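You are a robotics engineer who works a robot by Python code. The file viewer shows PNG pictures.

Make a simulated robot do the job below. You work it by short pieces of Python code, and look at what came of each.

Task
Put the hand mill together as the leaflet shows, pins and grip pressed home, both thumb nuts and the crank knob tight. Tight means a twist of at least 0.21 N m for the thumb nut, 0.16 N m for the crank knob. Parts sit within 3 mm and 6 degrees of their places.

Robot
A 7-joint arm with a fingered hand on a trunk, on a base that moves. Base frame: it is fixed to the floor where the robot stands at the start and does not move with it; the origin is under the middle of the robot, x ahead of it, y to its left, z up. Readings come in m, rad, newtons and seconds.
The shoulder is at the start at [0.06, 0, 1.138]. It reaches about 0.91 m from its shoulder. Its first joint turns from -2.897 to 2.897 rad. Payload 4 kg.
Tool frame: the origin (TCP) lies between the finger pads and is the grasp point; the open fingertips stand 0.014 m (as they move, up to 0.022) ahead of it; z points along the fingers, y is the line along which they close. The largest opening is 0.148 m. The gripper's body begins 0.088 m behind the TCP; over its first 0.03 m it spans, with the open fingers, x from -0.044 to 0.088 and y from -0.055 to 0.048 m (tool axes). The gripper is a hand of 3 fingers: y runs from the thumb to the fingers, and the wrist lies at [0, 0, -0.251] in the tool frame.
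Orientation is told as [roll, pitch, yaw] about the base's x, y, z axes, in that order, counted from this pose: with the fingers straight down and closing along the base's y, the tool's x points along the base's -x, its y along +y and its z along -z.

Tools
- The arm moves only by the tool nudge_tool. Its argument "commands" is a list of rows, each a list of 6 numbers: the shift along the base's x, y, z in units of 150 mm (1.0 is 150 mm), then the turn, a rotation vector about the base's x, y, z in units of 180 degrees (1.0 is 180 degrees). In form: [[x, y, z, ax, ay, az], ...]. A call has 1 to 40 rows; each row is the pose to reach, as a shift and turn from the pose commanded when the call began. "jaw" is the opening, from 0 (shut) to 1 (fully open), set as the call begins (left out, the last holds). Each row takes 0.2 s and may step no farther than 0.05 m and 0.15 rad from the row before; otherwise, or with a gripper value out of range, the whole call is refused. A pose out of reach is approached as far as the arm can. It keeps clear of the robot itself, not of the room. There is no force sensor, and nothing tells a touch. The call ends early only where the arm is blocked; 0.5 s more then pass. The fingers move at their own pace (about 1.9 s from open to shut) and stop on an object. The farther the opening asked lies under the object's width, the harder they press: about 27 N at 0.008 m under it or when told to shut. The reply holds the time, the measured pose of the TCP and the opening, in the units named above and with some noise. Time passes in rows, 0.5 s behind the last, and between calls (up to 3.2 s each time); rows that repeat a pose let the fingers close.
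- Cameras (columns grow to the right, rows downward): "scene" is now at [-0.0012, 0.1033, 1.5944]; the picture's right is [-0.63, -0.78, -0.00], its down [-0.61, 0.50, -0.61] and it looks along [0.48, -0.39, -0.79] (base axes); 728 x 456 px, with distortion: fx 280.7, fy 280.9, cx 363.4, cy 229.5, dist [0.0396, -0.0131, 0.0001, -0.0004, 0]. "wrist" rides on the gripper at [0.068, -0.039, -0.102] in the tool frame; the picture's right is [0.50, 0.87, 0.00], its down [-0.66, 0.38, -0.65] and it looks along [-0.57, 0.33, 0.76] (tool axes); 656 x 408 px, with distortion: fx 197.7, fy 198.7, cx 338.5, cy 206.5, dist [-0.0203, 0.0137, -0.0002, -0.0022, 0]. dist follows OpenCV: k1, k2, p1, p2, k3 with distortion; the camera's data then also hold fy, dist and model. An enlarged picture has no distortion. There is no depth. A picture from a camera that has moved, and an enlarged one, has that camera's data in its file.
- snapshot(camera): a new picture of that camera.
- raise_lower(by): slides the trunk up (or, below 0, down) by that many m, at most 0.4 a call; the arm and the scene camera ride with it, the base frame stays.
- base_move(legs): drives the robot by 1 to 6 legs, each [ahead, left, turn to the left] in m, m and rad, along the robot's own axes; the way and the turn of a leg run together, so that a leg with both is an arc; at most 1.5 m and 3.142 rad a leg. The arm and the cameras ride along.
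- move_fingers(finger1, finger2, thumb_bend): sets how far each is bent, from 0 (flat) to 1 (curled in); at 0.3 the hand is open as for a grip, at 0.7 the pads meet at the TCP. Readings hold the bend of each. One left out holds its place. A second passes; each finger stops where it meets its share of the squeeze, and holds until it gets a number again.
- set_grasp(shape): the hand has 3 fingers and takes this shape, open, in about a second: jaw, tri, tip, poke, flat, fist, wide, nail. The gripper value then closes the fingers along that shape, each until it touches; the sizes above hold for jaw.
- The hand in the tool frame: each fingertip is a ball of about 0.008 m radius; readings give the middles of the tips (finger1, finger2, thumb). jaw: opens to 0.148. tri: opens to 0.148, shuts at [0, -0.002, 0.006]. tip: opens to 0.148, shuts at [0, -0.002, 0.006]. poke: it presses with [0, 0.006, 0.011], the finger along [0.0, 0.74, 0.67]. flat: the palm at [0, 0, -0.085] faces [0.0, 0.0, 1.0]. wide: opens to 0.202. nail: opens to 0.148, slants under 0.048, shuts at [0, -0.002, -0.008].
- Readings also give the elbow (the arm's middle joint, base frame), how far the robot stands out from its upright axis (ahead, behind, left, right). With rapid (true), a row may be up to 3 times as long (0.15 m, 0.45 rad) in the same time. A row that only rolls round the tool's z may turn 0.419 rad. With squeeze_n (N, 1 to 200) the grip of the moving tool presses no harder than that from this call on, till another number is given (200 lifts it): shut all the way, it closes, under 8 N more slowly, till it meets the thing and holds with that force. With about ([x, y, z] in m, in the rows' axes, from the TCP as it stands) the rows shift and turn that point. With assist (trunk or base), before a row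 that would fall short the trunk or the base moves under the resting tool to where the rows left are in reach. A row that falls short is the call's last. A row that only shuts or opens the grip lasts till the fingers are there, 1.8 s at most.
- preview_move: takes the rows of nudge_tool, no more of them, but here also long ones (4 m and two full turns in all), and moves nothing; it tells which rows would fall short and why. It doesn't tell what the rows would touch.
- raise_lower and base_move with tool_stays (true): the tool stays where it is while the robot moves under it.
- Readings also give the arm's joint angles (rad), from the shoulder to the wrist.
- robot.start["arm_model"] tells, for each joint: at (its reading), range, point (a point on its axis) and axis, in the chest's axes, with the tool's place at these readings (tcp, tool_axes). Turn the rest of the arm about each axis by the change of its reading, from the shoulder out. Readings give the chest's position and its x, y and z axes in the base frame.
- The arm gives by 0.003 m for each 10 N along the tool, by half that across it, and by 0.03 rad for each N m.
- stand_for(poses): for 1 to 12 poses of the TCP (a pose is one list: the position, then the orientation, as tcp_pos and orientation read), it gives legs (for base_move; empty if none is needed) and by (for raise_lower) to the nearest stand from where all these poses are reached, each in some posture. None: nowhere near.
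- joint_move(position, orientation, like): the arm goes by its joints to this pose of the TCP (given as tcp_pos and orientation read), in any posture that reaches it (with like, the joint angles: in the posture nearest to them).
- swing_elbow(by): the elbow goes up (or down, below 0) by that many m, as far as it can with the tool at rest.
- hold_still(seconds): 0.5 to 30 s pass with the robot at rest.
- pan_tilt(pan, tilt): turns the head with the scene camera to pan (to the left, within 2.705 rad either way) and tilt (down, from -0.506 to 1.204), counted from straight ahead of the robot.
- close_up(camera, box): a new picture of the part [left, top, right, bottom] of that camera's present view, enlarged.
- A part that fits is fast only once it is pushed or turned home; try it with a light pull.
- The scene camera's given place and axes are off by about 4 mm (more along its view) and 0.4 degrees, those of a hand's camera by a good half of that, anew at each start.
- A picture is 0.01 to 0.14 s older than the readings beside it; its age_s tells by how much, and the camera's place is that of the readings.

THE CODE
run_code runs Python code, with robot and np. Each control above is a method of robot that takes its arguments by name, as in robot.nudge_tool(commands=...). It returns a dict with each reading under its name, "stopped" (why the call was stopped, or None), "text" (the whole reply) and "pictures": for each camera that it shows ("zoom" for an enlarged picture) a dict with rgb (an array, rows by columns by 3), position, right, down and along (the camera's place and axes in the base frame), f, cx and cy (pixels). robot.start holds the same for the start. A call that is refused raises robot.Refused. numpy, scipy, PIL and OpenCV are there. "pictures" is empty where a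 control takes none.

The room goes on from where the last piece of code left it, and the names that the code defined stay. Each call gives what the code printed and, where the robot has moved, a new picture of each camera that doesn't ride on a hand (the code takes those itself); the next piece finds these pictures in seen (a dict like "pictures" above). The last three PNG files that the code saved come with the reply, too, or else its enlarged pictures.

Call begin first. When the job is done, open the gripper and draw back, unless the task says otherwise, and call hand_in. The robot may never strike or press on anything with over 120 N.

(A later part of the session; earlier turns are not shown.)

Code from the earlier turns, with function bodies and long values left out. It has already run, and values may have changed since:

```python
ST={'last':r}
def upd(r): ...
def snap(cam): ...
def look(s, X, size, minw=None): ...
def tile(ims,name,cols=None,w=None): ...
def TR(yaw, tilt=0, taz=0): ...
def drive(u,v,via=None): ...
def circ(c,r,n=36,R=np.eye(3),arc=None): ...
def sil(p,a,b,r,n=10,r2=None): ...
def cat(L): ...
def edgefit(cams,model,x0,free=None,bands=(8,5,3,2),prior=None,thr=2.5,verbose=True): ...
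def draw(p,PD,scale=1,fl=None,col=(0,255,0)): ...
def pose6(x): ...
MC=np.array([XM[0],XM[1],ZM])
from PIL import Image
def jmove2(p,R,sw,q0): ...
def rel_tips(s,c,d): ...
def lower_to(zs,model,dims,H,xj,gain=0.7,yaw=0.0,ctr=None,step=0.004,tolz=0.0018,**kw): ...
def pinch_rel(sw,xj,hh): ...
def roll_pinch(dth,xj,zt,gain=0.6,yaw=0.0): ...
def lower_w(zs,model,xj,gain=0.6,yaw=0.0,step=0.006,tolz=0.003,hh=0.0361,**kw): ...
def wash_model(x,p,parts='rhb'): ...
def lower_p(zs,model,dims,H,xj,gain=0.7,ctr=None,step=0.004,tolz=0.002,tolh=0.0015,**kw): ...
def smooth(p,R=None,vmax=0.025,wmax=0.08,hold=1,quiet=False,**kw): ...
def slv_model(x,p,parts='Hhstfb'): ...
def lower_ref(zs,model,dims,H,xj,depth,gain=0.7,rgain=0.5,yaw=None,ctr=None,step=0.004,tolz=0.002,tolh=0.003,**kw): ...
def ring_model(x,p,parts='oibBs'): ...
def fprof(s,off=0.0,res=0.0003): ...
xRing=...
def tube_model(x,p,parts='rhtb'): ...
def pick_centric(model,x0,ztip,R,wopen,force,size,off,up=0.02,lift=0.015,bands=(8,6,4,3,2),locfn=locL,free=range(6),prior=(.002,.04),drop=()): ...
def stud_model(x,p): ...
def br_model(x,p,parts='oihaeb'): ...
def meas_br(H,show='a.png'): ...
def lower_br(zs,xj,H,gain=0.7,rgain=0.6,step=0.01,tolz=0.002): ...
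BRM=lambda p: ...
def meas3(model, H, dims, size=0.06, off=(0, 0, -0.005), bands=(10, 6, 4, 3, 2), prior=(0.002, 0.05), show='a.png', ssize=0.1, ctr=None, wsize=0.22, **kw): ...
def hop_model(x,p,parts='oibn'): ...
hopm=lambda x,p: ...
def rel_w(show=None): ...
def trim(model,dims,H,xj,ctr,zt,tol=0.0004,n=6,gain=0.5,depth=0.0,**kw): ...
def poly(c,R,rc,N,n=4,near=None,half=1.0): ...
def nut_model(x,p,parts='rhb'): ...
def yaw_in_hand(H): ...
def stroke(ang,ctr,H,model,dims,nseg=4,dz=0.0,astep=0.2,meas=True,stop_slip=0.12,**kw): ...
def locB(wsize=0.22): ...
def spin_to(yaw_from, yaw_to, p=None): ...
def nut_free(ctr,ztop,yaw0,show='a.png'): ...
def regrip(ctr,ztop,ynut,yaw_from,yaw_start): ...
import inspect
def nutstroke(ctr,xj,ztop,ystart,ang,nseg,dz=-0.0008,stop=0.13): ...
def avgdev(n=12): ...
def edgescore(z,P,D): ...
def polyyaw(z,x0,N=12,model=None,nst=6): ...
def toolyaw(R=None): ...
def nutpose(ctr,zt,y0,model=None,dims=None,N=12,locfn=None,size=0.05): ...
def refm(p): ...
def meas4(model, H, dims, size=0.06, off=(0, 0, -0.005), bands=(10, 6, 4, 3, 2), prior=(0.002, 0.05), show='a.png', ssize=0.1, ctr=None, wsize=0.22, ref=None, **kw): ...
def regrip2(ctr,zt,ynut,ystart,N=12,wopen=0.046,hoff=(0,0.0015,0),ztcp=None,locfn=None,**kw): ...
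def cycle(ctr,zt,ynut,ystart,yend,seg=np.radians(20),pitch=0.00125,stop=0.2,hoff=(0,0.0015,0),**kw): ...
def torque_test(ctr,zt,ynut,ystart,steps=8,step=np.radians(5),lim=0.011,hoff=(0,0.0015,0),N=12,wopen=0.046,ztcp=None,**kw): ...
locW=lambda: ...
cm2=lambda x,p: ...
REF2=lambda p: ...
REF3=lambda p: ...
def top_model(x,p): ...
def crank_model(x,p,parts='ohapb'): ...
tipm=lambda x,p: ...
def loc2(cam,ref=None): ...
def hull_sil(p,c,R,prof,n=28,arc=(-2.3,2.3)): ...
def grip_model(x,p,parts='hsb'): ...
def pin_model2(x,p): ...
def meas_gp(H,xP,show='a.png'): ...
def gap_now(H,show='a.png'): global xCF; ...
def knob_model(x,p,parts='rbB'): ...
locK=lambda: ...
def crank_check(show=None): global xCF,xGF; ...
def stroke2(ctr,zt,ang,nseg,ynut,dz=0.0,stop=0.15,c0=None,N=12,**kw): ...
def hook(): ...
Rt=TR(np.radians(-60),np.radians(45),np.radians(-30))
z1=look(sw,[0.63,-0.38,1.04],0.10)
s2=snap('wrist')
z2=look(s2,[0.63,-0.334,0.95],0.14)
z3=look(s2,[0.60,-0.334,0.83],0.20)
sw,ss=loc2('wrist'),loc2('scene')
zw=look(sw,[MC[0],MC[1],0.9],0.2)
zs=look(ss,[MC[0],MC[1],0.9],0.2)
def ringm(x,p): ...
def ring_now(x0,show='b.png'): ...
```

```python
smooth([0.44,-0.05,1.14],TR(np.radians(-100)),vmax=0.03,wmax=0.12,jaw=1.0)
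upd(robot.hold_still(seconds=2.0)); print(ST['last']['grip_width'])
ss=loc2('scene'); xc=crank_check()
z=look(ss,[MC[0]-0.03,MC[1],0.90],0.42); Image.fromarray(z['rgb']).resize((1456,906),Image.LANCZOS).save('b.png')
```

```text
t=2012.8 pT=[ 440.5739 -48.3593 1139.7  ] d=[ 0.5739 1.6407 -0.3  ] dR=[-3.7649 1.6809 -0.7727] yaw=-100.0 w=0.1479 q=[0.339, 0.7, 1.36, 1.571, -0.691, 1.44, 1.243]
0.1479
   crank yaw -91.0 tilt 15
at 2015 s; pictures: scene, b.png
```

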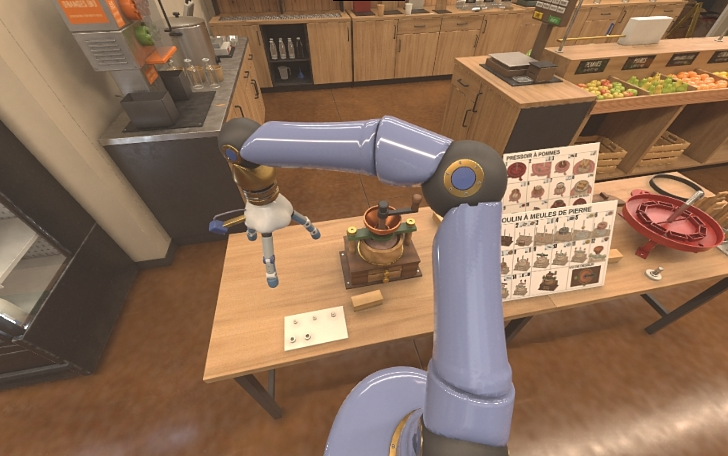

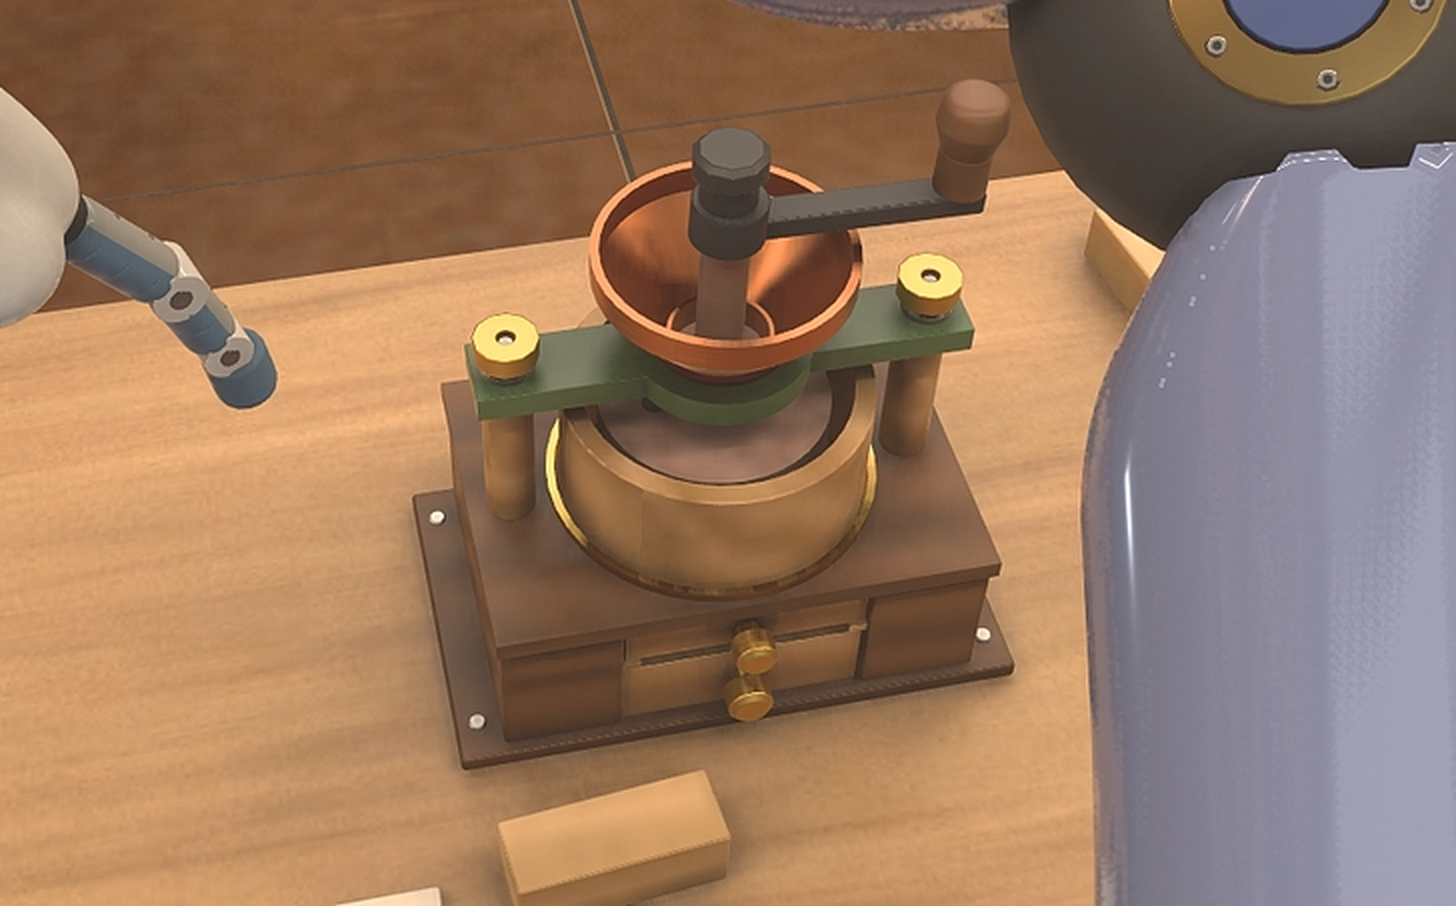

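Request:
hand_in()

```text
Handed in.
```

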